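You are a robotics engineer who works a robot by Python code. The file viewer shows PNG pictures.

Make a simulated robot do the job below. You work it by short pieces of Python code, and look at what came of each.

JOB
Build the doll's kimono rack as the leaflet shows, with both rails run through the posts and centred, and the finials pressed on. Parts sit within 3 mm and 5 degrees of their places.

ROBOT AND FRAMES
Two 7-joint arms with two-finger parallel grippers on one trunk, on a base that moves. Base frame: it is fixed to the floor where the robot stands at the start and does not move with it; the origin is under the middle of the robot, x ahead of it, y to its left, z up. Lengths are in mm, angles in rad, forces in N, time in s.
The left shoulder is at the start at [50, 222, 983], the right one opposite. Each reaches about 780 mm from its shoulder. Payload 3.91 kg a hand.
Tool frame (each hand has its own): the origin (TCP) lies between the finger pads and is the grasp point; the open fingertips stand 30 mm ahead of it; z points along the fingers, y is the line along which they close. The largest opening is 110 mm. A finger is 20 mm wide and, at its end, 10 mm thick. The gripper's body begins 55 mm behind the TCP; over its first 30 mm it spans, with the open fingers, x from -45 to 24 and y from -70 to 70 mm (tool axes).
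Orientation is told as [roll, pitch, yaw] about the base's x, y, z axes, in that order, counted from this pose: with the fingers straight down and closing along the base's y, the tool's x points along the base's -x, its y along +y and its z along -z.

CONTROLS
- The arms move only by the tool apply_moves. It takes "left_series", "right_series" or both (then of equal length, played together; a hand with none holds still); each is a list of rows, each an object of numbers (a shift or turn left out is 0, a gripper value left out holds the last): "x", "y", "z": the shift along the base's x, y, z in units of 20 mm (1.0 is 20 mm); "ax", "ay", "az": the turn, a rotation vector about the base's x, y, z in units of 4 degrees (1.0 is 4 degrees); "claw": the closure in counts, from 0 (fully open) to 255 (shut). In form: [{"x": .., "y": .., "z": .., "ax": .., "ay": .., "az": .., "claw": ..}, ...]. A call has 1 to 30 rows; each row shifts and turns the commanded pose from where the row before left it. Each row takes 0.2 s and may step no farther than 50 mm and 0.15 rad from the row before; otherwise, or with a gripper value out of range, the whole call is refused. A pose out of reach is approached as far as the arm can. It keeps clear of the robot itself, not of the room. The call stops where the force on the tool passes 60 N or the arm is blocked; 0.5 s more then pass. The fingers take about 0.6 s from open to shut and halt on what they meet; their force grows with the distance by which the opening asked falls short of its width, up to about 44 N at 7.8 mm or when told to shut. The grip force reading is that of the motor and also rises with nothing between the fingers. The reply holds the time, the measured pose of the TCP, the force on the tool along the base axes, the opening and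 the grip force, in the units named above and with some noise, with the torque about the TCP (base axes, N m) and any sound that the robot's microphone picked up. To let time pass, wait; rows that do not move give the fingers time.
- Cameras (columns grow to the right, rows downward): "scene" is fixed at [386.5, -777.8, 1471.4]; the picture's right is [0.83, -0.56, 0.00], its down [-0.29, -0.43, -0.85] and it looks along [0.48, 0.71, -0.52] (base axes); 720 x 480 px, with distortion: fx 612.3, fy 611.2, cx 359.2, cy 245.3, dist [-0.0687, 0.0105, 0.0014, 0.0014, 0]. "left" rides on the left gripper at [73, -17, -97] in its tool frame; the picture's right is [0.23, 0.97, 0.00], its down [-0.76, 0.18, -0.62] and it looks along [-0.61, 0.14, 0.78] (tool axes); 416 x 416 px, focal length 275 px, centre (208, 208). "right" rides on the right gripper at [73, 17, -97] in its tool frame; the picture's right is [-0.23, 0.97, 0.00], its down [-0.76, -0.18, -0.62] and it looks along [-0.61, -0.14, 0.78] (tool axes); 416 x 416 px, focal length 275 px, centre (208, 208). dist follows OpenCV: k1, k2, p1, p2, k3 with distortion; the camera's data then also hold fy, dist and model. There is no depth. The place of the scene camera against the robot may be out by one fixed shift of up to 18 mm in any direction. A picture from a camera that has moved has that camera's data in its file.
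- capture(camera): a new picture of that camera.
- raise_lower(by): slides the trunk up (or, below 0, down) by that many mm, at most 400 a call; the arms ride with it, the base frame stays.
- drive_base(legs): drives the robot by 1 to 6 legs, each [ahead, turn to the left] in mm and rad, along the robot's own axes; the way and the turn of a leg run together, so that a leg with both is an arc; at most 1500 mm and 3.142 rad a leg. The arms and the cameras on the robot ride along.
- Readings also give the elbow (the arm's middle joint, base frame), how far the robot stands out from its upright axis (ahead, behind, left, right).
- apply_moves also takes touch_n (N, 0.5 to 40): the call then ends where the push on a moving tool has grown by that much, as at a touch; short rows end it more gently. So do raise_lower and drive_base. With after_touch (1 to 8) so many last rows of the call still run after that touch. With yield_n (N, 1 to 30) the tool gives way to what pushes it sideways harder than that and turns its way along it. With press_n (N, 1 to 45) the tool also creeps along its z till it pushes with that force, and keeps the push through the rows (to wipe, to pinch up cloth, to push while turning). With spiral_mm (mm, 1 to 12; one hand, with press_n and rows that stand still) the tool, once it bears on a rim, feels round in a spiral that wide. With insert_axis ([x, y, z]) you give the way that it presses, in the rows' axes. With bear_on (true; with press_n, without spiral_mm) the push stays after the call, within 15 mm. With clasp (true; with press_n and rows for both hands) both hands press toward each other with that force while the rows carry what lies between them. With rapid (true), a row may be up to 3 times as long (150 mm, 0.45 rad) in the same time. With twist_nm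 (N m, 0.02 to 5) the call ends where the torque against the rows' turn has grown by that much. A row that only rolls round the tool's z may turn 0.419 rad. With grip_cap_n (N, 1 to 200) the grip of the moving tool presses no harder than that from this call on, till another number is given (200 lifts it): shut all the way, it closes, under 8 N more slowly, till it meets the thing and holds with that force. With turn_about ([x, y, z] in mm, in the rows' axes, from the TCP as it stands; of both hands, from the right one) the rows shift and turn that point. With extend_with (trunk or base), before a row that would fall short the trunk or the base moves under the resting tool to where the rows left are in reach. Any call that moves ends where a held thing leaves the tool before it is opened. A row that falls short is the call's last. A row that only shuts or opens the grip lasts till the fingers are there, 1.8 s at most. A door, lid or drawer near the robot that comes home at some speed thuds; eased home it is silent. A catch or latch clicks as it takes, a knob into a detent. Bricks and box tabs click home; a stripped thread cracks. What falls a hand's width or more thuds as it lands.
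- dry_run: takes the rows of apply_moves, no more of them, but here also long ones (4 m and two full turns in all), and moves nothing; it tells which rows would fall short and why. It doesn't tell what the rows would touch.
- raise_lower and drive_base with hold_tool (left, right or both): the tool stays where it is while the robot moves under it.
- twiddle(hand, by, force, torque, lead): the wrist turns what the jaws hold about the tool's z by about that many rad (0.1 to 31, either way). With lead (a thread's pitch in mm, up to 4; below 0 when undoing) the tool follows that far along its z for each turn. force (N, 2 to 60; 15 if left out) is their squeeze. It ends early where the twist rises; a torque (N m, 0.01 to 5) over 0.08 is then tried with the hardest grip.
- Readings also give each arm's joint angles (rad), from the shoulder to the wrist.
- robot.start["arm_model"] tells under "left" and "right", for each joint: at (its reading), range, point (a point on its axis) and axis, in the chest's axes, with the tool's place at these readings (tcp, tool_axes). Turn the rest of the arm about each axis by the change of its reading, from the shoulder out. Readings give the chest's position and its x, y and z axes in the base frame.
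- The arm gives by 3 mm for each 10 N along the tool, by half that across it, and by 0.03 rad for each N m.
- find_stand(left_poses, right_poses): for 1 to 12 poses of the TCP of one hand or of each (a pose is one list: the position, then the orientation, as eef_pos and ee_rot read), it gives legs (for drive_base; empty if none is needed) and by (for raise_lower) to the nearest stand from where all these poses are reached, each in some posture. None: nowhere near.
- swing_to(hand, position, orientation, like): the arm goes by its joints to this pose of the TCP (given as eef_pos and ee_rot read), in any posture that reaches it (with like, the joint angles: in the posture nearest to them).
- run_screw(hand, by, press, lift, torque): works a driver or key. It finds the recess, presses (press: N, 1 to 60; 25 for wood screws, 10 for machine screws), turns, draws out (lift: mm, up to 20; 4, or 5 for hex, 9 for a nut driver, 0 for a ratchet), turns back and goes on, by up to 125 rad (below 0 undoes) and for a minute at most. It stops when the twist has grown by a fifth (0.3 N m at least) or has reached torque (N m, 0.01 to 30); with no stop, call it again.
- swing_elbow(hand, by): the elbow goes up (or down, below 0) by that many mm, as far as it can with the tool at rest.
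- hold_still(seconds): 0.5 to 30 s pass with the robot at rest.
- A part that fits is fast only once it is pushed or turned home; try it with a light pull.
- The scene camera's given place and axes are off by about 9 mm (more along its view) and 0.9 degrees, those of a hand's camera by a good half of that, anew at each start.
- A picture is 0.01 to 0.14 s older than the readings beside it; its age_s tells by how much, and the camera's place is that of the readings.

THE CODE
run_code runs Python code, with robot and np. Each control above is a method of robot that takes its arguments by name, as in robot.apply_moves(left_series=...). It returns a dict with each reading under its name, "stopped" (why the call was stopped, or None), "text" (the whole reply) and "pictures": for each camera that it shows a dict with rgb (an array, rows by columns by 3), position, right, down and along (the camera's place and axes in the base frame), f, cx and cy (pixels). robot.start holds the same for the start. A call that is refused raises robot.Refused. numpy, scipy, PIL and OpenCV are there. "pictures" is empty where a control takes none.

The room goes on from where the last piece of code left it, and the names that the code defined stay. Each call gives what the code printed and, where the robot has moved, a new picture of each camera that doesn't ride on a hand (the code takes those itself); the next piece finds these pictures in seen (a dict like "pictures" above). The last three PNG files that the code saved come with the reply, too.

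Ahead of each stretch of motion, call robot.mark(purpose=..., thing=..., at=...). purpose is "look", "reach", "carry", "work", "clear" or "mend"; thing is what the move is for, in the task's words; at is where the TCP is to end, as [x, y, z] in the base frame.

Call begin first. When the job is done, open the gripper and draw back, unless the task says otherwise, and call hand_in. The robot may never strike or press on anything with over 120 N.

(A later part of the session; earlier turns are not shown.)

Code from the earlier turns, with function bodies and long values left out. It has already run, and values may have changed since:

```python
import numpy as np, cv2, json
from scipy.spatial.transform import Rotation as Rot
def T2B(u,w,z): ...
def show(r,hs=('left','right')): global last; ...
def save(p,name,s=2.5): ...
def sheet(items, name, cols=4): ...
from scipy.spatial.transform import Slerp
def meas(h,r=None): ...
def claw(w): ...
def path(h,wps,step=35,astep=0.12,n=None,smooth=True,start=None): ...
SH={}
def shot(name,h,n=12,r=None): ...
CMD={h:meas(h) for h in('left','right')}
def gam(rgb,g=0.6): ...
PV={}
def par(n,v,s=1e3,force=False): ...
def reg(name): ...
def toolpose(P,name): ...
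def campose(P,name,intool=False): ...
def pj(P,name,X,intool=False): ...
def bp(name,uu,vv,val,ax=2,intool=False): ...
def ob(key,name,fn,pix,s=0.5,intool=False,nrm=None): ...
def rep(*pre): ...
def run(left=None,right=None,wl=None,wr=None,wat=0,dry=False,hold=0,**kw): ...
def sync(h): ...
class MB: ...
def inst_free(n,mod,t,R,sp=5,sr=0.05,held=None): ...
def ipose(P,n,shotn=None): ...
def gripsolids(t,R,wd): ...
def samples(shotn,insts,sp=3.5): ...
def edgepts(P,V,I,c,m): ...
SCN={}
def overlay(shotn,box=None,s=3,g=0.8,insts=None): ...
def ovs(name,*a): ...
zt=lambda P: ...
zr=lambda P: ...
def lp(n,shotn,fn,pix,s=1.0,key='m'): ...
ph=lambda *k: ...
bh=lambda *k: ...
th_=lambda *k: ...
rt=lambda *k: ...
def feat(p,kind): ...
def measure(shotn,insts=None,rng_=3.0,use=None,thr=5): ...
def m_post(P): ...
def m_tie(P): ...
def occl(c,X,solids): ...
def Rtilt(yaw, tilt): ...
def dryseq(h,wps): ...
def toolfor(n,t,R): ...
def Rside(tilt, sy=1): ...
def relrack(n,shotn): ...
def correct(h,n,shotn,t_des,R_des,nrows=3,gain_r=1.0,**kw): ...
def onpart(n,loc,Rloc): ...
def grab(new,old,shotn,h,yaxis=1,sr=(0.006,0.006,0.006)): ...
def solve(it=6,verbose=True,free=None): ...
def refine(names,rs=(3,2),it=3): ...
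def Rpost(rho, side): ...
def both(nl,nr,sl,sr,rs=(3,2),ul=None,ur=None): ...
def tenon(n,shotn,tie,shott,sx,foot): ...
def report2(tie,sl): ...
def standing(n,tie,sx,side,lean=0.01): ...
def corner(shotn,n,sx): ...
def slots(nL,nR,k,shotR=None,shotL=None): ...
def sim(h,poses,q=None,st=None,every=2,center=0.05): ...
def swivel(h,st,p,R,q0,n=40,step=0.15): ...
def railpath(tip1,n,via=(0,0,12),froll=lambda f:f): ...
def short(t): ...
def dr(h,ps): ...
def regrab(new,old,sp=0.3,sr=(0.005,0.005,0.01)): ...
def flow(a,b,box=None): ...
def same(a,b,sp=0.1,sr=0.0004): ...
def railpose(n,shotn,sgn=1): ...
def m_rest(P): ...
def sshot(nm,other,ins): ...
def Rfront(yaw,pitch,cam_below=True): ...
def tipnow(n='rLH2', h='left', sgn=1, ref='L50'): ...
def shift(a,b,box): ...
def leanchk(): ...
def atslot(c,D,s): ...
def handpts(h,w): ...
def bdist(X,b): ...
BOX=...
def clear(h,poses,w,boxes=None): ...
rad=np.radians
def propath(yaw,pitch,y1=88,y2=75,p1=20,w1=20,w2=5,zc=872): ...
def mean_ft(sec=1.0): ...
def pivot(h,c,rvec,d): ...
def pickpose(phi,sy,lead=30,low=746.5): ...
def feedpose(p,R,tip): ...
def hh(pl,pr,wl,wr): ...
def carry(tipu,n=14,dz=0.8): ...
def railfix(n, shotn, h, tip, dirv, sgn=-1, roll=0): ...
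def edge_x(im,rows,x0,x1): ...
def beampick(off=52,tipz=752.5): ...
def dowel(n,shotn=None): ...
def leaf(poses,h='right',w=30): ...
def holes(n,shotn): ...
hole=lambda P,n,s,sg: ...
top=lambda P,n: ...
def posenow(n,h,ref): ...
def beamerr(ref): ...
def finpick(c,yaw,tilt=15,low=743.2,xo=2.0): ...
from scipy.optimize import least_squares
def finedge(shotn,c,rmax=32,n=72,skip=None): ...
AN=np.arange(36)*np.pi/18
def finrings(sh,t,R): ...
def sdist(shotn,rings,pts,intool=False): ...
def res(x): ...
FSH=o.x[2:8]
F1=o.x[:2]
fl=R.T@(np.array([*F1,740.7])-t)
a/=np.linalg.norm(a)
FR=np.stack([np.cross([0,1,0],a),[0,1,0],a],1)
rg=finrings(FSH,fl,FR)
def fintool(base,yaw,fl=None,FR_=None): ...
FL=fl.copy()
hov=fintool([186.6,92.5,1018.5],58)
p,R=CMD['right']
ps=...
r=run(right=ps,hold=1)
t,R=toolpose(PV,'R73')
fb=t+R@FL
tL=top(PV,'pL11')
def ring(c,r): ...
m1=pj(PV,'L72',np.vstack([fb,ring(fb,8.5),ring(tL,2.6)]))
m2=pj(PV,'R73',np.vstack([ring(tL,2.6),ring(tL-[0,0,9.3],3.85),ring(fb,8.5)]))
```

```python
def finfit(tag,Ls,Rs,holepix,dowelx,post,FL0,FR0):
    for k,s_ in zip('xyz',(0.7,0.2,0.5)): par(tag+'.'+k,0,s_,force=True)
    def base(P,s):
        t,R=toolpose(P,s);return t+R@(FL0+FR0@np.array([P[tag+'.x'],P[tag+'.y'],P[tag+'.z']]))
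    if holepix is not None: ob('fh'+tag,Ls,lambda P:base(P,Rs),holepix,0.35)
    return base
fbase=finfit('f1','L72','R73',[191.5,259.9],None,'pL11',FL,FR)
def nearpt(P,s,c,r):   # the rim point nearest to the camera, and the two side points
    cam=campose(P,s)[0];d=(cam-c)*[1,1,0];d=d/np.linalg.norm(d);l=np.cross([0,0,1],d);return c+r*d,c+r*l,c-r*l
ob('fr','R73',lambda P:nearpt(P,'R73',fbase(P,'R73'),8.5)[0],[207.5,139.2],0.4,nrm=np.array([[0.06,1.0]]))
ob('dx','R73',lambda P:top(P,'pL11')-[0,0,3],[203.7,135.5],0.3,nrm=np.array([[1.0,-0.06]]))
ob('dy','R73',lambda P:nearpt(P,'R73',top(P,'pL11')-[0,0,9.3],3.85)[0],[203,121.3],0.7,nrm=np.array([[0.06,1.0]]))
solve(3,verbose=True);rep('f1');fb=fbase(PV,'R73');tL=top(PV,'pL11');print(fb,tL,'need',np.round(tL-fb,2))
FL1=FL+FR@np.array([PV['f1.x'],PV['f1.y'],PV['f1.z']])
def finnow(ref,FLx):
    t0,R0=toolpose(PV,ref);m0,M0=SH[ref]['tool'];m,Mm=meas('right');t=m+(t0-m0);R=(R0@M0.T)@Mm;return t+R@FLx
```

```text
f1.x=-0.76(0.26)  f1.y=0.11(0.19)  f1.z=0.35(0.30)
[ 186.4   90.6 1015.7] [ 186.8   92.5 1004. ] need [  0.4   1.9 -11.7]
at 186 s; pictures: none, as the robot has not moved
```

```python
sync('right');p,R=CMD['right']
r=run(right=path('right',[(p+[0.3,1.2,-9.5],R)],n=3,smooth=False))
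fb=finnow('R73',FL1);print(fb,'need',np.round(tL-fb,2))
both('L73','R74',['pL11','r2e','pR10','beam1'],['beam1','pL11','r2e','r1e'],rs=None,ur=['beam1','pL11']);same('L72','L73');refine(['L73','R74'],rs=(3,2))
t,R=toolpose(PV,'R74');fb=t+R@FL1;tL=top(PV,'pL11');print(fb,'need',np.round(tL-fb,2))
m1=pj(PV,'L73',np.vstack([fb,ring(fb,8.5),ring(tL,2.6)]));m2=pj(PV,'R74',np.vstack([ring(tL-[0,0,9.3],3.85),ring(fb,8.5)]));print(m1[0])
sheet([(gam(SH['L73']['rgb'],0.7),191,255,22,18,m1),(gam(SH['R74']['rgb'],0.6),205,138,22,18,m2)],'a.png')
```

```text
t 187.3 stopped: None
right T [ 193.    90.5 1042.8] z [-0.221, 0.139, -0.965] y [-0.528, -0.849, -0.002] F [-0.6  0.   0.2] Tq [0.01, 0.02, -0.01] w 15.5 g 43.6 
   elbow [ 521.3   86.9 1193.6] q [1.574, -0.202, -1.459, 1.524, 1.398, -1.482, 0.703]
  * right joints allow a turn about the tool's z of [2.443, -3.665]
   err right [0.8 1.9 3. ] [ 0. -0.  0.]
[ 187.5   93.7 1009.2] need [-0.7 -1.2 -5.2]
[ 187.9   93.5 1009.1] need [-1.2 -1.1 -5.1]
[195.7 249.2]
at 187 s; pictures: scene, a.png
```

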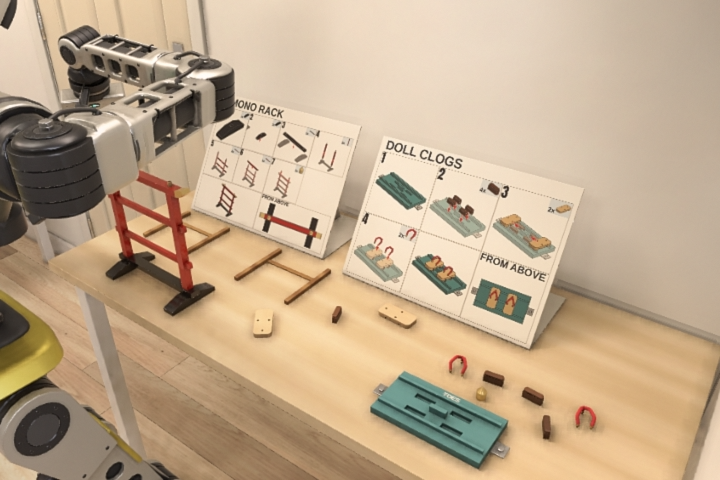

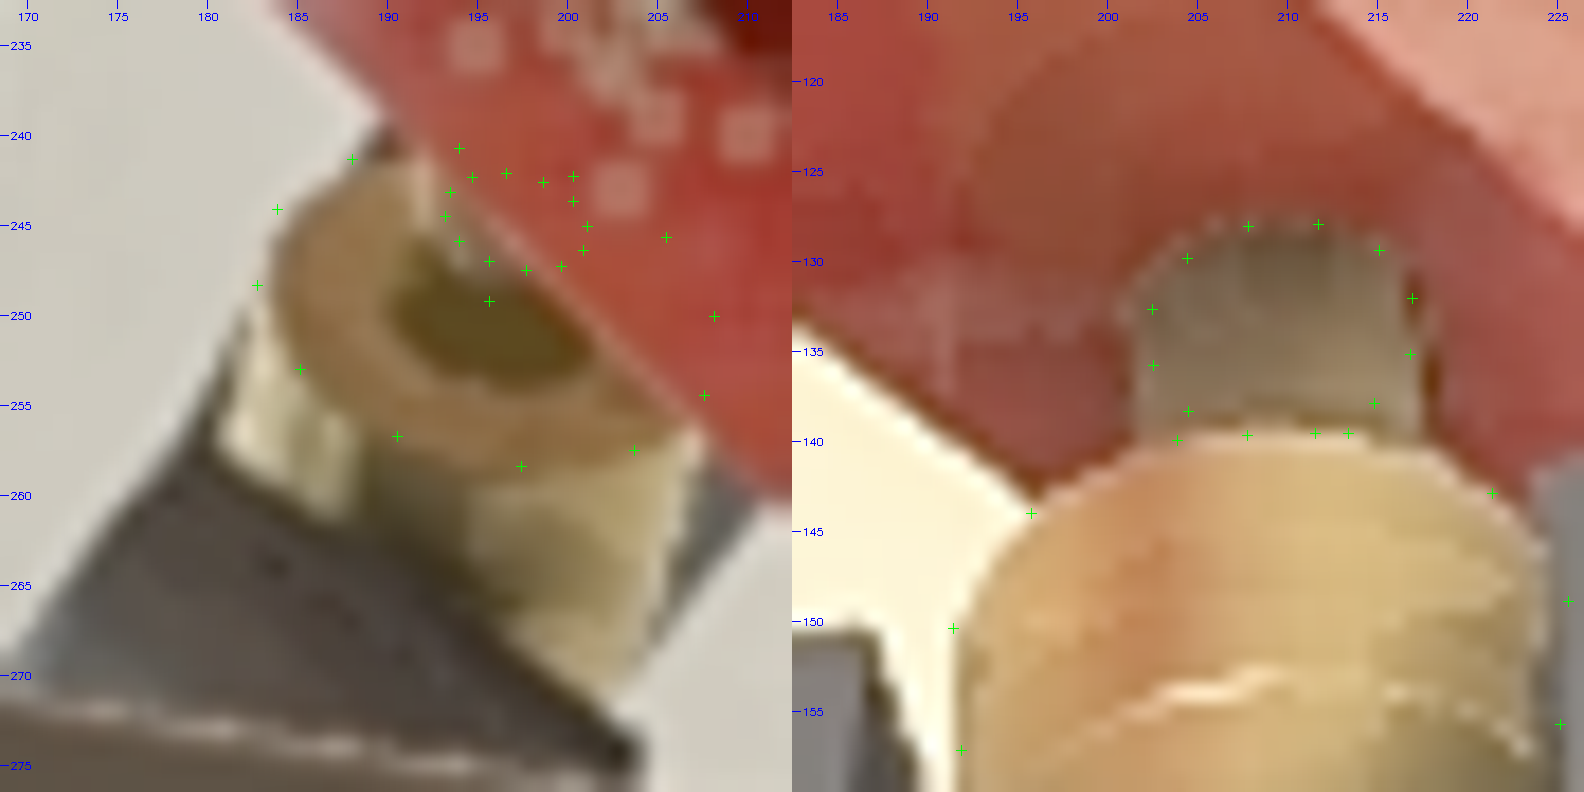

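```python
sync('right');p,R=CMD['right']
r=run(right=path('right',[(p+[-0.7,-0.8,-3.6],R)],n=2,smooth=False))
fb=finnow('R74',FL1);e=tL-fb;print(fb,'need',np.round(e,2))
if np.hypot(e[0],e[1])<1.0:
    sync('right');p,R=CMD['right']
    robot.mark(purpose='work',thing='first finial',at=T2B(*(p+[0,0,-11])).tolist())
    r=run(right=path('right',[(p+[e[0]*0.3,e[1]*0.3,-13],R)],n=7,smooth=False),touch_n=4,hold=2)
    fb=finnow('R74',FL1);print(fb,'need',np.round(tL-fb,2))
    shot('L74','left');shot('R75','right');reg('R75')
    sheet([(gam(SH['L74']['rgb'],0.7),195,245,30,12),(gam(SH['R75']['rgb'],0.6),205,155,45,8)],'a.png')
```

```text
t 188.1 stopped: None
right T [ 191.3   88.3 1038.1] z [-0.221, 0.139, -0.965] y [-0.528, -0.849, -0.002] F [ 0.7 -0.   0.2] Tq [0.03, 0.03, 0.01] w 15.5 g 44.1 
   elbow [ 520.7   86.2 1192.9] q [1.567, -0.202, -1.466, 1.529, 1.391, -1.477, 0.71]
  * right joints allow a turn about the tool's z of [2.443, -3.665]
   err right [-0.9 -1.4 -1.1] [ 0. -0.  0.]
[ 186.3   91.3 1004.4] need [ 0.5  1.1 -0.4]
at 188 s; pictures: scene
```

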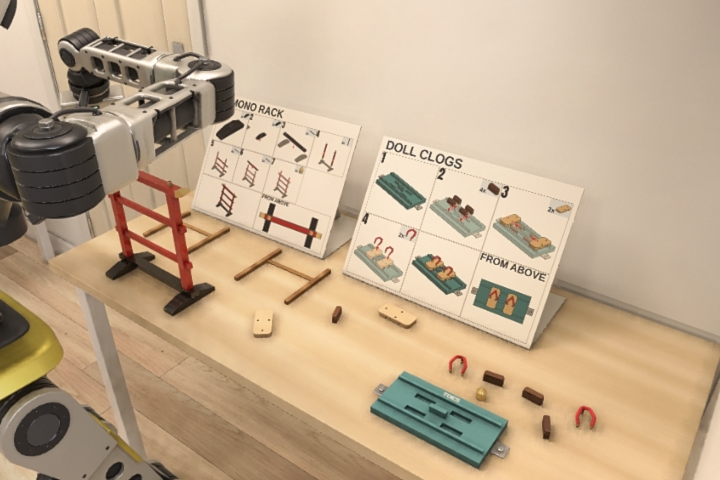

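```python
sync('right');p,R=CMD['right']
robot.mark(purpose='work',thing='first finial',at=T2B(*(p+[0,0,-9.5])).tolist())
ps=[(p+[0,0.4,-0.7],R)];ps+=path('right',[(p+[0,0.4,-12],R)],n=7,smooth=False,start=ps[-1])
r=run(right=ps,touch_n=4,hold=2)
fb=finnow('R74',FL1);print(fb,'need',np.round(tL-fb,2))
shot('L74','left');shot('R75','right');reg('R75')
sheet([(gam(SH['L74']['rgb'],0.7),195,245,30,12),(gam(SH['R75']['rgb'],0.6),205,155,45,8)],'a.png')
```

```text
t 190.5 stopped: stopped in row 9 (right hand): the force on the tool changed by as much as was asked; the commanded pose now lies on the row's line, as far along as the tool got
right T [ 190.9   90.5 1029.4] z [-0.222, 0.14, -0.965] y [-0.528, -0.849, -0.002] F [-0.4  0.   0.3] Tq [0.09, 0.04, 0.02] w 15.5 g 43.6 
   elbow [ 521.9   85.1 1187.6] q [1.552, -0.201, -1.482, 1.527, 1.374, -1.463, 0.709]
  * right joints allow a turn about the tool's z of [2.443, -3.665]
  * heard snap
  * stopped in row 9 (right hand) the force on the tool changed by as much as was asked; the commanded pose now lies on the row's line, as far along as the tool got
   err right [-0.4  1.8  3.3] [1.1 1.7 0. ]
[185.8  93.5 995.7] need [ 0.9 -1.1  8.3]
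at 190 s; pictures: scene, a.png
```

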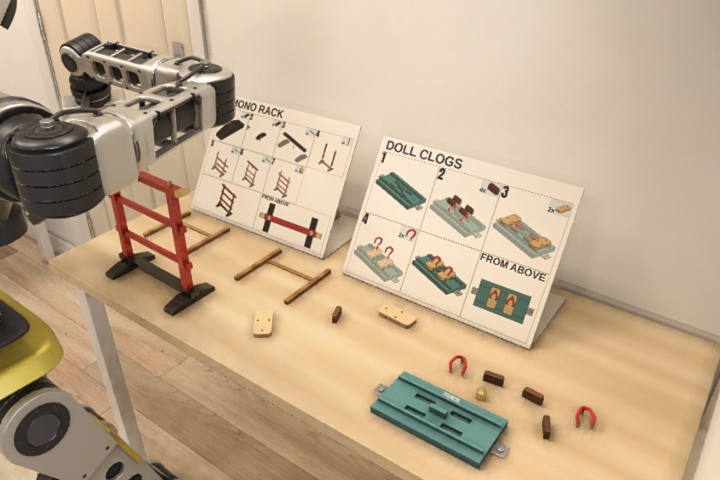

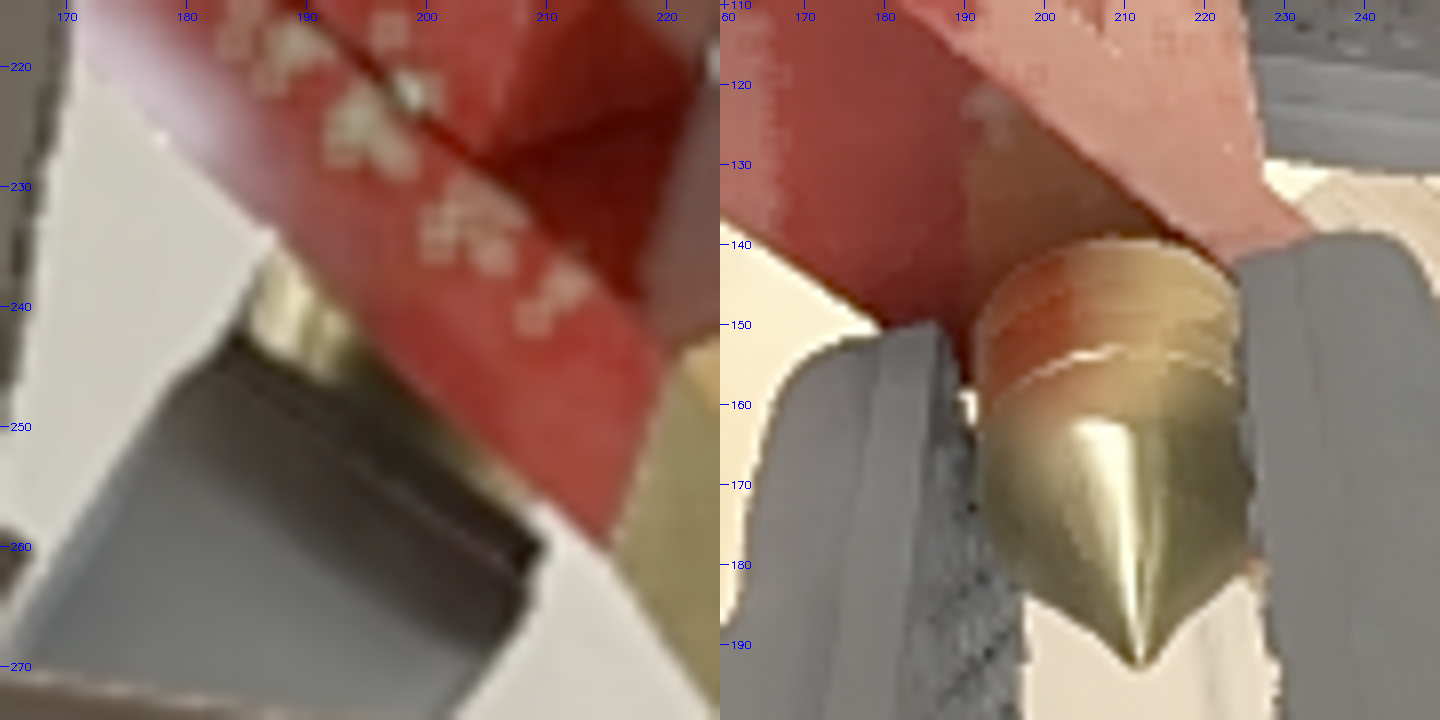

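```python
sync('right');p,R=CMD['right']
r=run(right=path('right',[(p+[0.2,-0.6,-6],R)],n=4,smooth=False),touch_n=12,hold=2)
fb=finnow('R74',FL1);print(fb,'need',np.round(tL-fb,2))
shot('L75','left');shot('R76','right');reg('R76')
sheet([(gam(SH['L75']['rgb'],0.7),195,245,30,12),(gam(SH['R76']['rgb'],0.6),205,155,45,8)],'a.png')
F2=bp('S12',480.7,396.3,740.7)[:2];print(F2,bp('S12',210.2,326.6,740.7),F1)
```

```text
t 192.1 stopped: stopped in row 6 (right hand): the force on the tool changed by as much as was asked; the commanded pose now lies on the row's line, as far along as the tool got
right T [ 190.9   90.  1029.3] z [-0.227, 0.142, -0.964] y [-0.529, -0.849, -0.001] F [-0.3 -0.2  0.9] Tq [0.01, -0.01, 0.01] w 15.5 g 44.0 
   elbow [ 520.9   85.5 1186.8] q [1.548, -0.199, -1.48, 1.534, 1.368, -1.461, 0.712]
  * left_mean force [-0.17, -0.18, 0.04]
  * right_mean force [-0.28, 0.4, 12.45]
  * right joints allow a turn about the tool's z of [2.443, -3.665]
  * stopped in row 6 (right hand) the force on the tool changed by as much as was asked; the commanded pose now lies on the row's line, as far along as the tool got
   err right [-0.2  0.2  5.9] [ 1.8  4.8 -0.7]
[185.6  93.1 995.6] need [ 1.1 -0.7  8.3]
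[975.6 197. ] [483.2  56.  740.7] [486.6  55.2]
at 192 s; pictures: scene, a.png
```

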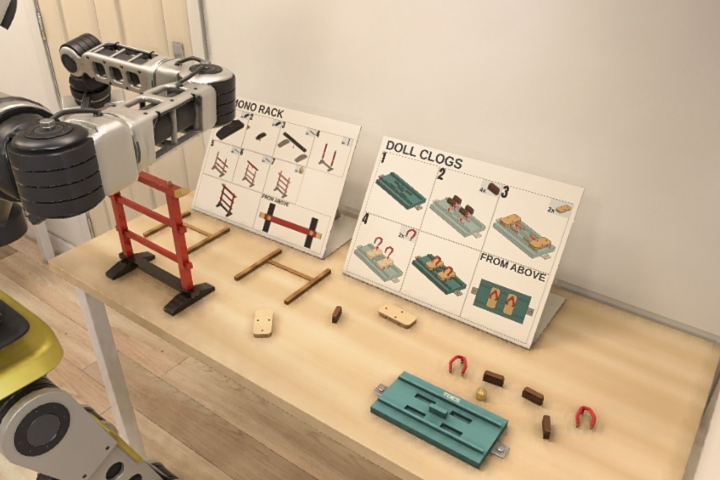

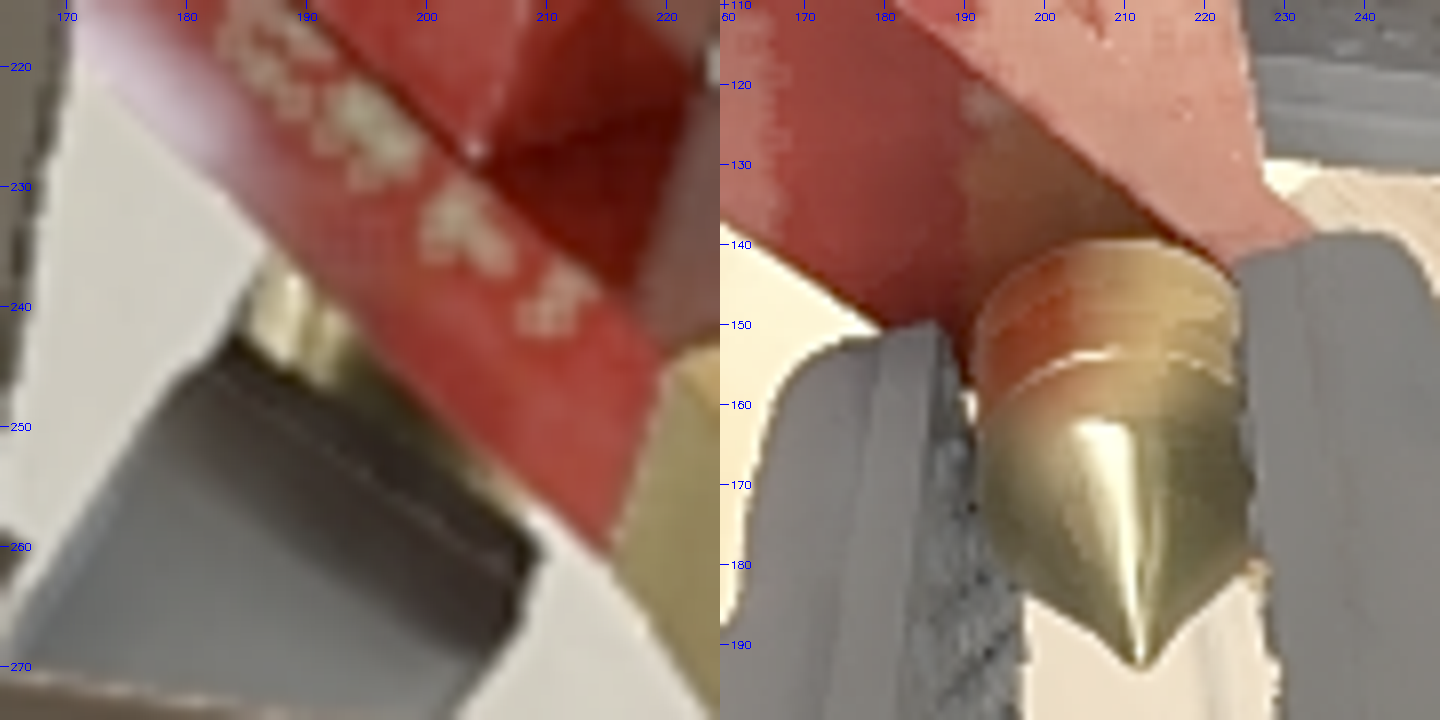

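```python
F2=np.array([977.5,196.0])
BOX.update({'finL':((176,83,995),(196,102,1021)),'jig':((840,30,740),(1060,156,768)),'toothA':((958,230,740),(998,250,764)),'strap':((895,212,740),(938,260,775)),'toothB':((1028,228,740),(1070,250,764))});BOX.pop('fin1',None)
pF,RF=finpick(F2,-22,low=743.6);print(pF)
sync('right');p,R=CMD['right'];sl=Slerp([0,1],Rot.from_matrix([R,RF]))
ps=path('right',[(p+[3,-2,42],R),(np.array([260,88,1078.]),R),(np.array([470,105,1070.]),sl(0.25).as_matrix()),(np.array([760,160,960.]),sl(0.7).as_matrix()),(pF-85*RF[:,2],RF),(pF-40*RF[:,2],RF)],step=44)
clear('right',ps+[(pF,RF)],32);t=dr('right',ps+[(pF,RF)]);print(len(ps),t);sim('right',ps+[(pF,RF)],every=3)
```

```text
[975.3 190.6 775.2]
fing-postL 13.9@1  fing-beamTop 14.4@1  fing-finL 2.9@1  fing-jig 12.3@23  fing-strap 7.7@23  fing-table 2.6@23  fing-toothA 13.5@23
22 ok
1 [ 192.   89. 1051.] [1.59, -0.2, -1.44, 1.53, 1.41, -1.49, 0.71] 0.0 elbow [ 521.   87. 1198.]
4 [ 303.   91. 1076.] [1.62, 0.15, -1.38, 1.91, 1.48, -1.56, 0.8] 0.0 elbow [ 626.   95. 1208.]
7 [ 433.  102. 1071.] [1.6, 0.59, -1.35, 2.19, 1.52, -1.57, 0.86] 0.0 elbow [ 750.   55. 1201.]
10 [ 555.  121. 1038.] [1.51, 1.02, -1.38, 2.28, 1.45, -1.5, 0.77] 0.0 elbow [ 843.  -32. 1183.]
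13 [675. 144. 992.] [1.39, 1.33, -1.43, 2.17, 1.37, -1.35, 0.62] 0.0 elbow [ 883. -116. 1177.]
16 [794. 162. 943.] [1.29, 1.46, -1.49, 1.9, 1.35, -1.16, 0.5] 0.0 elbow [ 892. -154. 1178.]
19 [910. 167. 885.] [1.19, 1.45, -1.55, 1.5, 1.45, -0.97, 0.37] 0.0 elbow [ 891. -151. 1170.]
22 [971. 181. 814.] [1.07, 1.25, -1.59, 1.06, 1.63, -0.8, 0.18] 0.0 elbow [ 875. -106. 1136.]
23 [975. 191. 775.] [0.99, 1.12, -1.58, 0.85, 1.73, -0.75, 0.07] 0.0 elbow [ 859.  -81. 1110.]
at 192 s; pictures: scene
```

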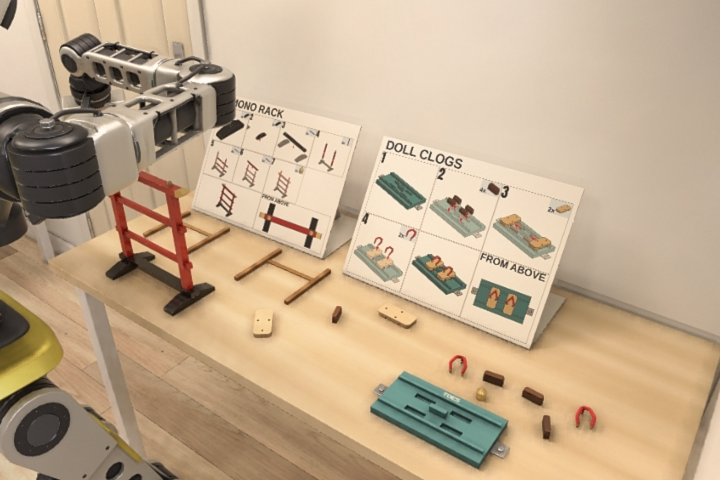

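```python
pF,RF=finpick(F2,-16,low=743.6)
sync('right');p,R=CMD['right'];sl=Slerp([0,1],Rot.from_matrix([R,RF]))
robot.mark(purpose='clear',thing='first finial',at=T2B(*(p+[3,-2,42])).tolist())
r=robot.apply_moves(right_series=[{'claw':claw(31)}]);show(r,('right',))
ps=path('right',[(p+[3,-2,44],R),(np.array([260,88,1078.]),R),(np.array([470,105,1070.]),sl(0.25).as_matrix()),(np.array([760,160,960.]),sl(0.7).as_matrix()),(pF-85*RF[:,2],RF),(pF-42*RF[:,2],RF)],step=44)
t=dr('right',ps+[(pF,RF)]);assert t=='ok'
robot.mark(purpose='reach',thing='second finial',at=T2B(*pF).tolist())
r=run(right=ps,hold=1)
shot('R77','right');reg('R77');rg=finrings(FSH,np.array([*F2,740.7]),np.eye(3));save(SH['R77'],'a.png',2.3)
print(pj(PV,'R77',[[*F2,750]]))
sshot('S13','R77',['pL11','pR10','beam1','r2e','r1e','tieJ','AF3','BF2']);ovs('b.png',('S13',(80,130,240,330),6))
```

```text
t 192.7 stopped: None
right T [ 190.8   90.  1029.3] z [-0.227, 0.142, -0.964] y [-0.529, -0.849, -0.001] F [-0.3  0.3 -0.2] Tq [-0.02, -0.02, 0.0] w 30.7 g 0.0 
   elbow [ 520.9   85.5 1186.8] q [1.548, -0.199, -1.48, 1.534, 1.368, -1.461, 0.712]
  * left_mean force [-0.16, 0.02, -0.22]
  * right_mean force [0.02, 0.03, 0.1]
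  * right joints allow a turn about the tool's z of [2.443, -3.665]
t 197.7 stopped: None
right T [970.3 180.5 814.4] z [0.072, 0.247, -0.966] y [-0.962, 0.273, -0.002] F [ 0.2 -0.5  0.4] Tq [0.08, 0.0, -0.01] w 30.7 g 0.0 
   elbow [ 873.8 -107.5 1130. ] q [0.97, 1.257, -1.454, 1.042, 1.639, -0.824, 0.031]
  * right joints allow a turn about the tool's z of [2.967, -2.967]
   err right [-2.6  0.5 -1.3] [-2.3 -1.4  2.7]
[[204.6 132.5]]
at 198 s; pictures: scene, a.png, b.png
```

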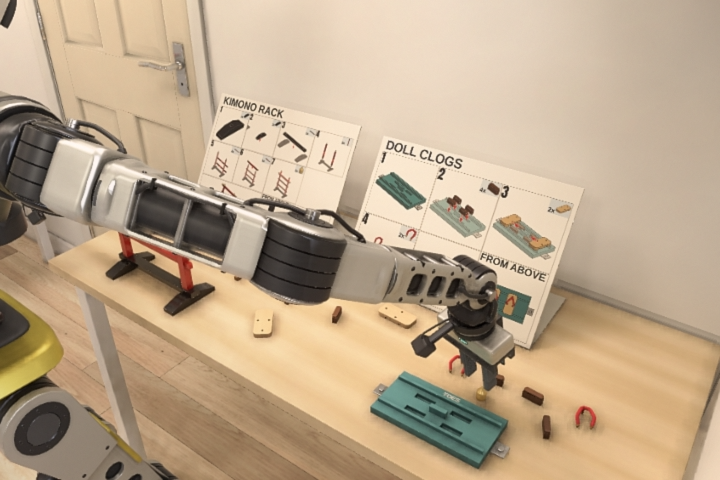

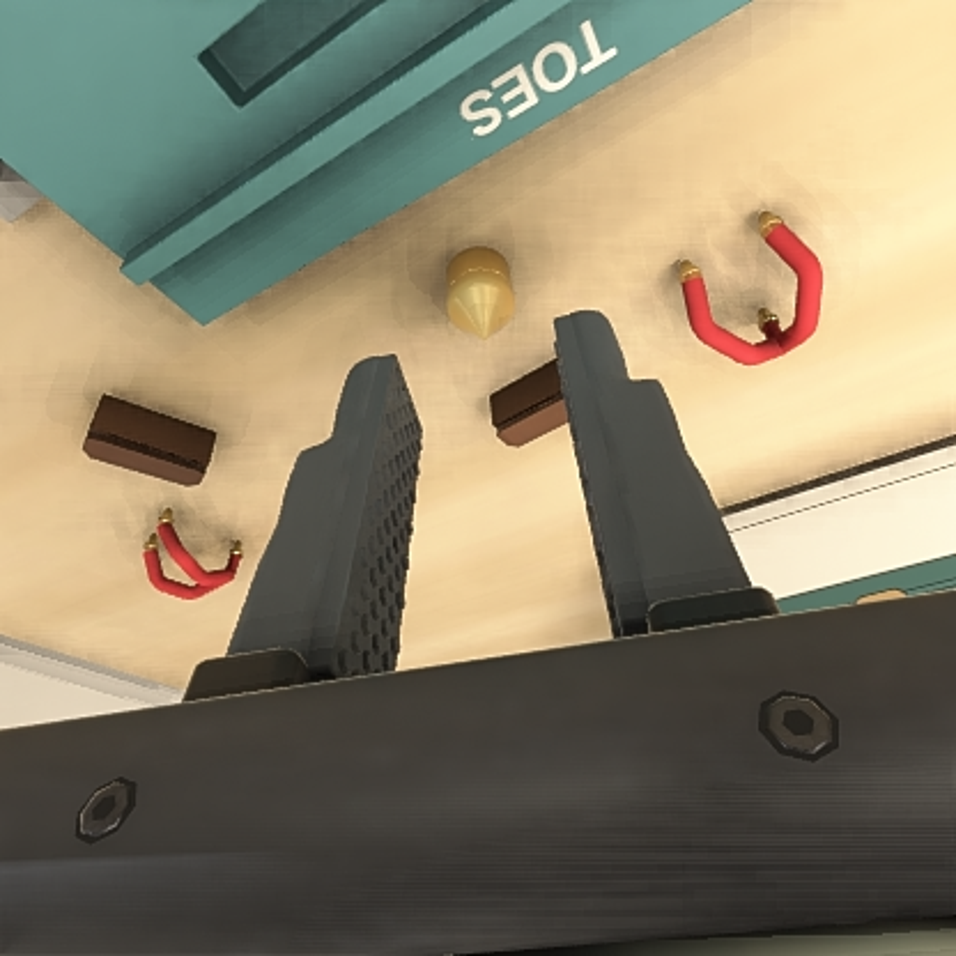

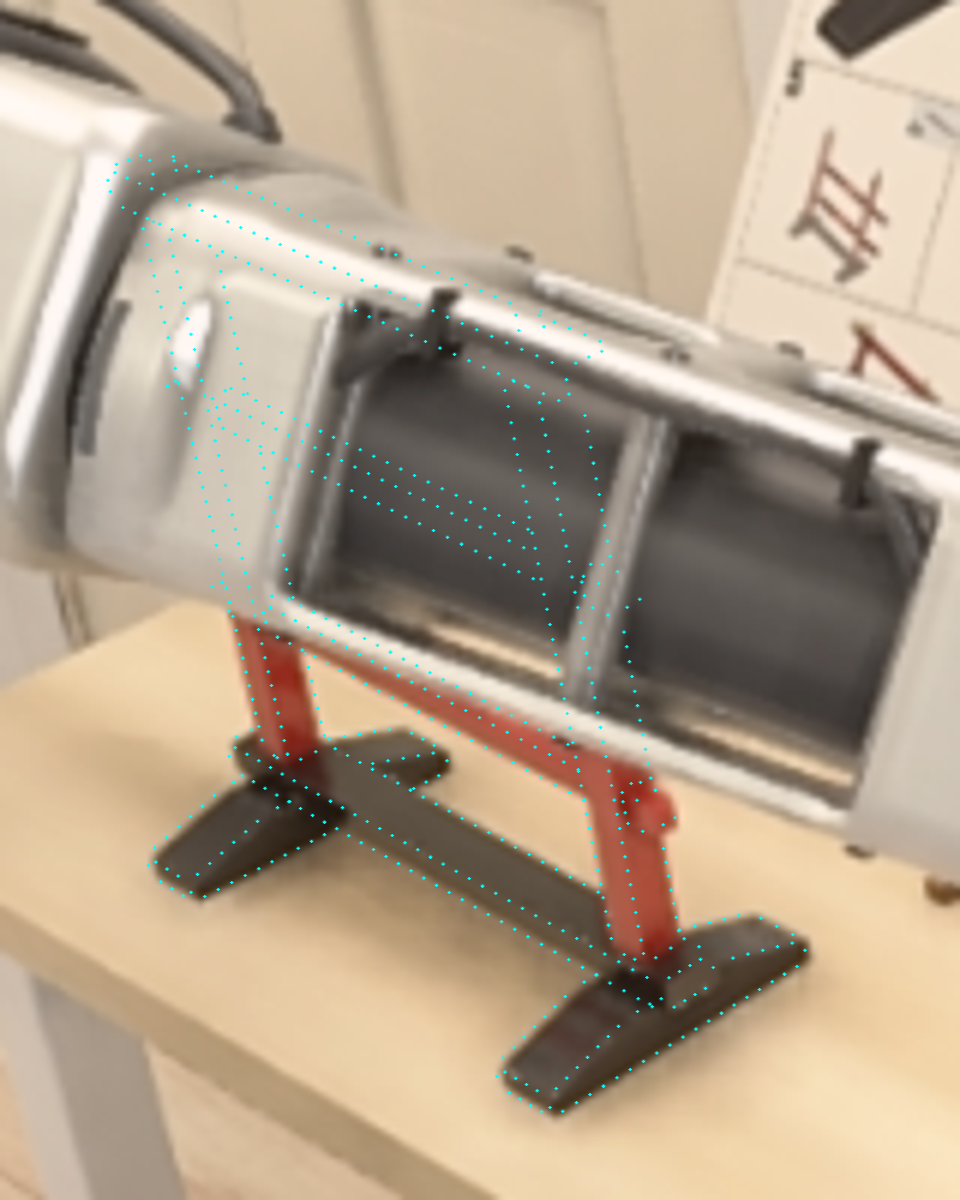

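```python
def fitfin(shotn,c,x0,rmax=28):
    E=finedge(shotn,c,rmax)
    o=least_squares(lambda x:sdist(shotn,finrings(FSH,np.array([x[0],x[1],740.7]),np.eye(3)),E),x0,loss='cauchy',f_scale=0.4)
    return o.x,E
x0=bp('R77',209,126,750)[:2];F2,E=fitfin('R77',(209,126),x0);print(x0,F2)
rg=finrings(FSH,np.array([*F2,740.7]),np.eye(3))
sheet([(SH['R77']['rgb'],209,126,28,12,np.vstack([pj(PV,'R77',x[::3]) for x in rg]))],'a.png')
for nm,(x,y,z) in {'jig edge':(460/2.3,175/2.3,757),'jig edge2':(330/2.3,252/2.3,757),'tooth':(492/2.3,398/2.3,740.7),'tooth2':(556/2.3,360/2.3,740.7),'strap':(686/2.3,265/2.3,740.7),'strap top':(700/2.3,325/2.3,765)}.items(): print(nm,bp('R77',x,y,z).round(1))
```

```text
[973.1 193.3] [974.5 195.2]
jig edge [961.3 161.9 757. ]
jig edge2 [994.5 162.2 757. ]
tooth [992.8 238.4 740.7]
tooth2 [968.6 234.3 740.7]
strap [925.8 221.4 740.7]
strap top [928.3 219.5 765. ]
at 198 s; pictures: a.png
```

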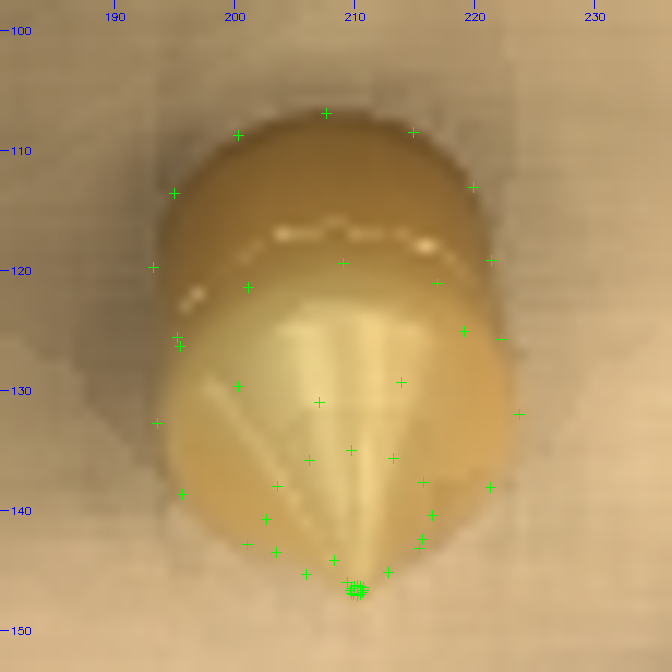

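```python
BOX['jig']=((840,30,740),(1040,164,759));BOX['strap']=((895,215,740),(932,260,772));BOX['toothA']=((958,232,740),(996,250,762))
pF,RF=finpick(F2,-13,low=743.4);clear('right',[(pF,RF)],28);sync('right');t,R=toolpose(PV,'R77');m,Mm=SH['R77']['tool'];off=t-m;print(off,pF)
r=run(right=path('right',[(pF-off,RF)],n=5),wr=28,touch_n=4)
shot('R78','right');reg('R78');t,R=toolpose(PV,'R78');print('low corner',t+R@[10,0,30],'err',t-pF,'in tool',R.T@(np.array([*F2,740.7])-t))
c0=pj(PV,'R78',[[*F2,750]])[0]
sheet([(SH['R78']['rgb'],c0[0],c0[1],45,9,np.vstack([pj(PV,'R78',x[::2]) for x in rg]))],'a.png')
```

```text
fing-table 2.4@1  fing-jig 10.8@1  fing-toothA 20.6@1  fing-strap 13.1@1
[-0.3 -0.7 -0.1] [973.2 189.5 775. ]
t 199.6 stopped: None
right T [976.3 187.7 776.1] z [0.061, 0.249, -0.967] y [-0.972, 0.233, -0.001] F [-1.3  0.  -0.2] Tq [0.02, 0.0, -0.01] w 27.7 g 0.3 
   elbow [ 854.4  -85.2 1101.7] q [0.899, 1.124, -1.417, 0.822, 1.733, -0.785, -0.155]
  * right joints allow a turn about the tool's z of [3.142, -2.793]
   err right [ 2.8 -2.5  1.1] [-2.9 -0.3 -8.4]
low corner [976.  185.2 744.5] err [ 3.3 -2.3  1.1] in tool [ 2.   3.8 36. ]
at 200 s; pictures: scene, a.png
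```

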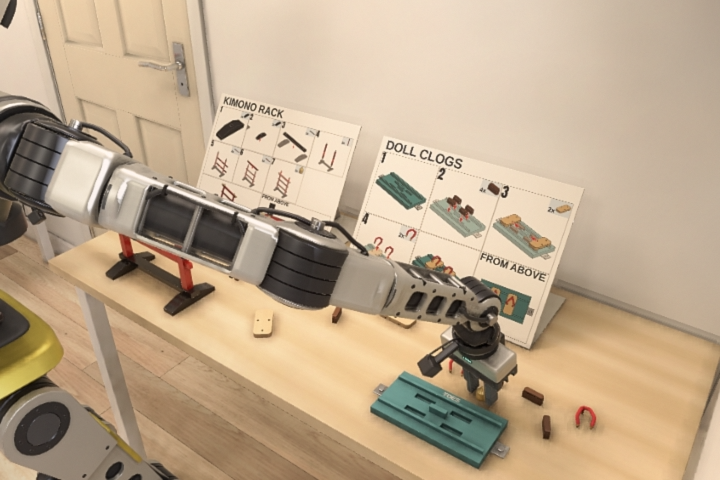

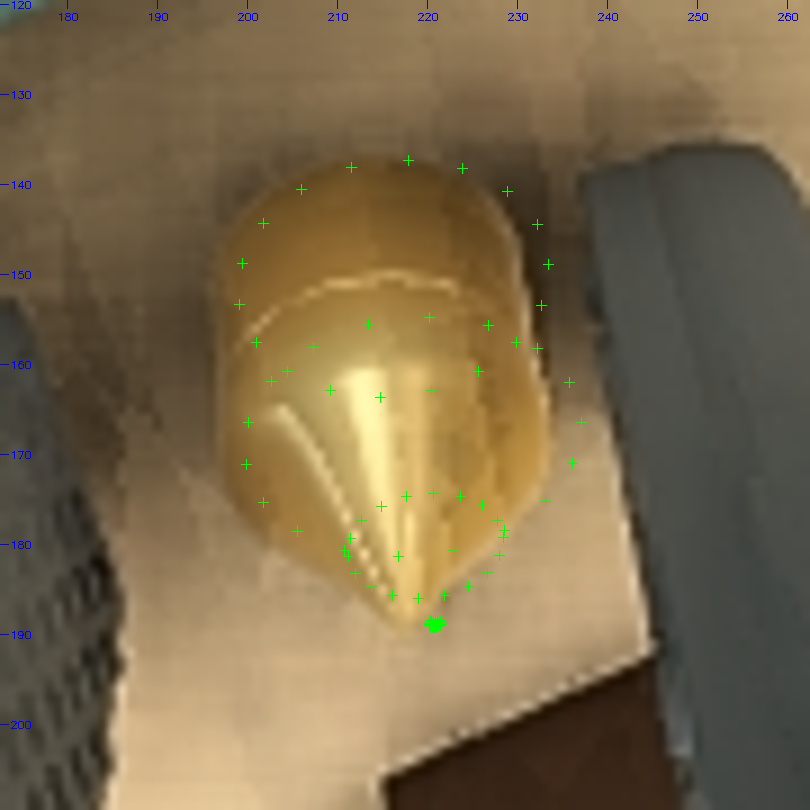

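```python
F2b,E=fitfin('R78',(215,163),F2,34);t,R=toolpose(PV,'R78');loc=R.T@(np.array([*F2b,740.7])-t);print(F2b,loc)
sync('right');p,Q=CMD['right']
r=run(right=[(p+0.65*loc[1]*Q[:,1]+[0,0,-1.3],Q)])
shot('R79','right');reg('R79');F2c,E=fitfin('R79',(210,166),F2b,34);t,R=toolpose(PV,'R79');loc=R.T@(np.array([*F2c,740.7])-t);print(F2c,loc,'low',t+R@[10,0,30])
if abs(loc[1])<1.8 and 33<loc[2]<36:
    r=robot.apply_moves(right_series=[{'claw':255}]);show(r,('right',));sync('right')
    shot('R80','right');reg('R80');t,R=toolpose(PV,'R80')
    FL2=R.T@(np.array([*F2c,740.7])-t);print(FL2);FL2[1]=0
    a=R.T[:,2]*[1,0,1];a/=np.linalg.norm(a);FR2=np.stack([np.cross([0,1,0],a),[0,1,0],a],1);rg=finrings(FSH,FL2,FR2)
    sheet([(SH['R80']['rgb'],210,167,45,9,np.vstack([pj(PV,'R80',x[::2],True) for x in rg])),(SH['R72']['rgb'],210,167,45,9,np.vstack([pj(PV,'R72',x[::2],True) for x in finrings(FSH,FL1,FR)]))],'a.png');print(FL1)
```

```text
[975.8 194.4] [ 2.4  2.4 35.9]
t 200.1 stopped: None
right T [974.3 188.3 774.3] z [0.061, 0.25, -0.966] y [-0.973, 0.232, -0.001] F [-0.5  0.3  0.2] Tq [0.0, 0.01, -0.01] w 27.7 g 0.0 
   elbow [ 855.9  -87.2 1101.3] q [0.897, 1.119, -1.419, 0.819, 1.731, -0.784, -0.155]
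  * right joints allow a turn about the tool's z of [3.142, -2.793]
   err right [-0.5  0.3 -0.5] [ 1.  -0.2  1. ]
[975.6 193.7] [ 3.1  0.7 33.9] low [974.5 186.  742.7]
t 200.7 stopped: None
right T [974.3 188.2 774.2] z [0.057, 0.251, -0.966] y [-0.974, 0.226, 0.001] F [ 0.4 -1.   0.3] Tq [0.02, -0.01, -0.01] w 15.7 g 44.2 
   elbow [ 855.9  -87.2 1101.3] q [0.897, 1.119, -1.415, 0.819, 1.733, -0.785, -0.164]
  * left_mean force [-0.17, -0.38, -0.39]
  * right_mean force [0.24, 0.29, 0.54]
  * right joints allow a turn about the tool's z of [3.142, -2.793]
[ 3.6  0.1 34. ]
[ 2.9  0.1 33.9]
at 201 s; pictures: scene, a.png
```

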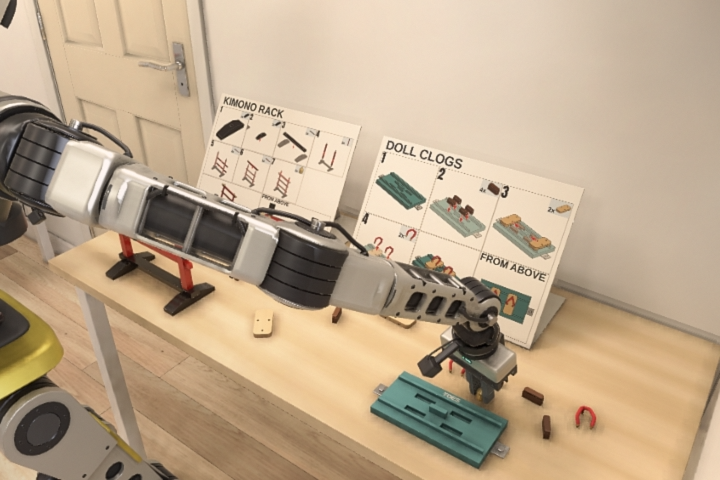

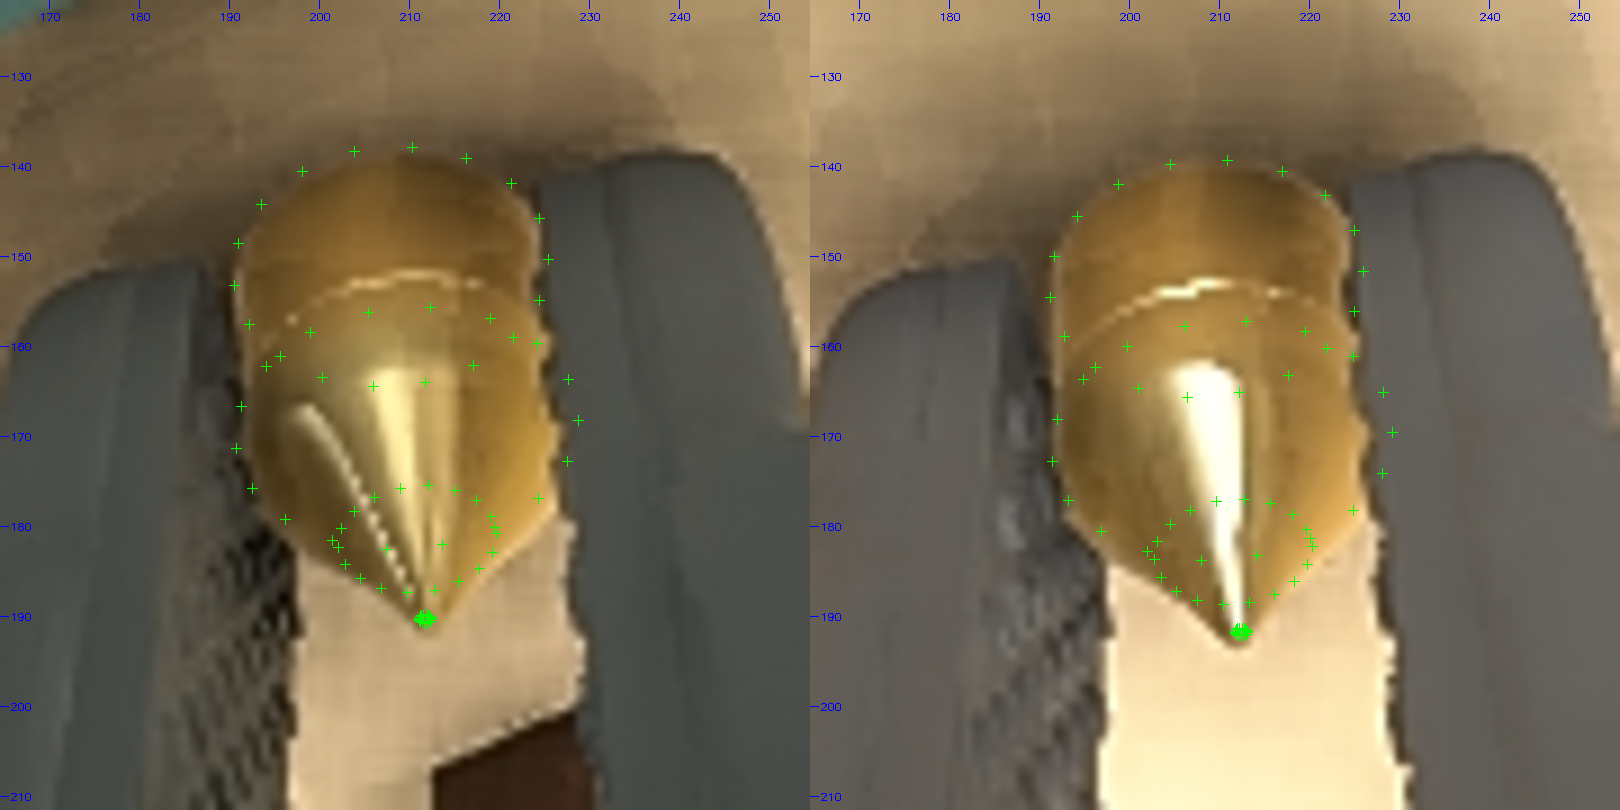

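```python
FL2=FL1+[0.2,0,0];FR2=FR
hov=fintool([386.3,88.4,1017.5],48,FL2,FR2);p,R=CMD['right'];sl=Slerp([0,1],Rot.from_matrix([R,hov[1]]))
ps=[(p+[0,0,10],R)];ps+=path('right',[(p+[-6,-6,60],R),(np.array([800,160,940.]),sl(0.3).as_matrix()),(np.array([520,105,1068.]),sl(0.85).as_matrix()),(hov[0]+[30,3,24],hov[1]),(hov[0]+[0,0,20],hov[1])],step=44,start=ps[-1])
ps+=[(hov[0]+[0,0,8],hov[1]),hov]
clear('right',ps[1:],16);t=dr('right',ps+[(hov[0]-[0,0,26],hov[1])]);print(len(ps),t);assert t=='ok'
robot.mark(purpose='carry',thing='second finial',at=T2B(*(hov[0]-[0,0,22])).tolist())
r=run(right=ps,hold=1)
a,A=ipose(PV,'pL11');inst_free('pL12','post',a,A,sp=(0.4,0.4,0.2),sr=(0.006,0.008,0.03))
a,A=ipose(PV,'pR9');inst_free('pR11','post',a,A,sp=(0.4,0.4,0.2),sr=(0.006,0.006,0.03))
a,A=ipose(PV,'beam1');inst_free('beam2','beam',a,A,sp=(1.5,1.5,0.3),sr=(0.004,0.002,0.006))
t,Rr=ipose(PV,'r2e');inst_free('r2f','rail',t,Rr,sp=(1.5,0.6,0.3),sr=(0.04,0.002,0.003))
t,Rr=ipose(PV,'r1e');inst_free('r1f','rail',t,Rr,sp=(1.5,0.6,0.3),sr=(0.04,0.002,0.003))
both('L76','R81',['pL12','r2f','pR11','beam2'],['beam2','pR11','r2f','r1f'],rs=None,ur=['beam2','pR11']);same('L73','L76');refine(['L76','R81'],rs=(4,3,2))
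ovs('a.png',('R81',None,2.5));ovs('b.png',('L76',None,2.3))
```

```text
fing-jig 21.7@1  fing-strap 28.3@1  fing-postR 11.8@19  fing-beamTop 14.5@19
20 ok
t 205.1 stopped: None
right T [ 391.5   85.9 1049.4] z [-0.197, 0.17, -0.966] y [-0.668, -0.744, 0.005] F [-1.5 -0.1  0.3] Tq [-0.01, -0.01, 0.02] w 15.6 g 43.7 
   elbow [ 712.4   70.3 1183.9] q [1.531, 0.456, -1.374, 2.171, 1.445, -1.562, 0.859]
  * right joints allow a turn about the tool's z of [2.269, -3.84]
   err right [ 0.8  1.3 -1.7] [-4.1  2.7  1.5]
at 205 s; pictures: scene, a.png, b.png
```

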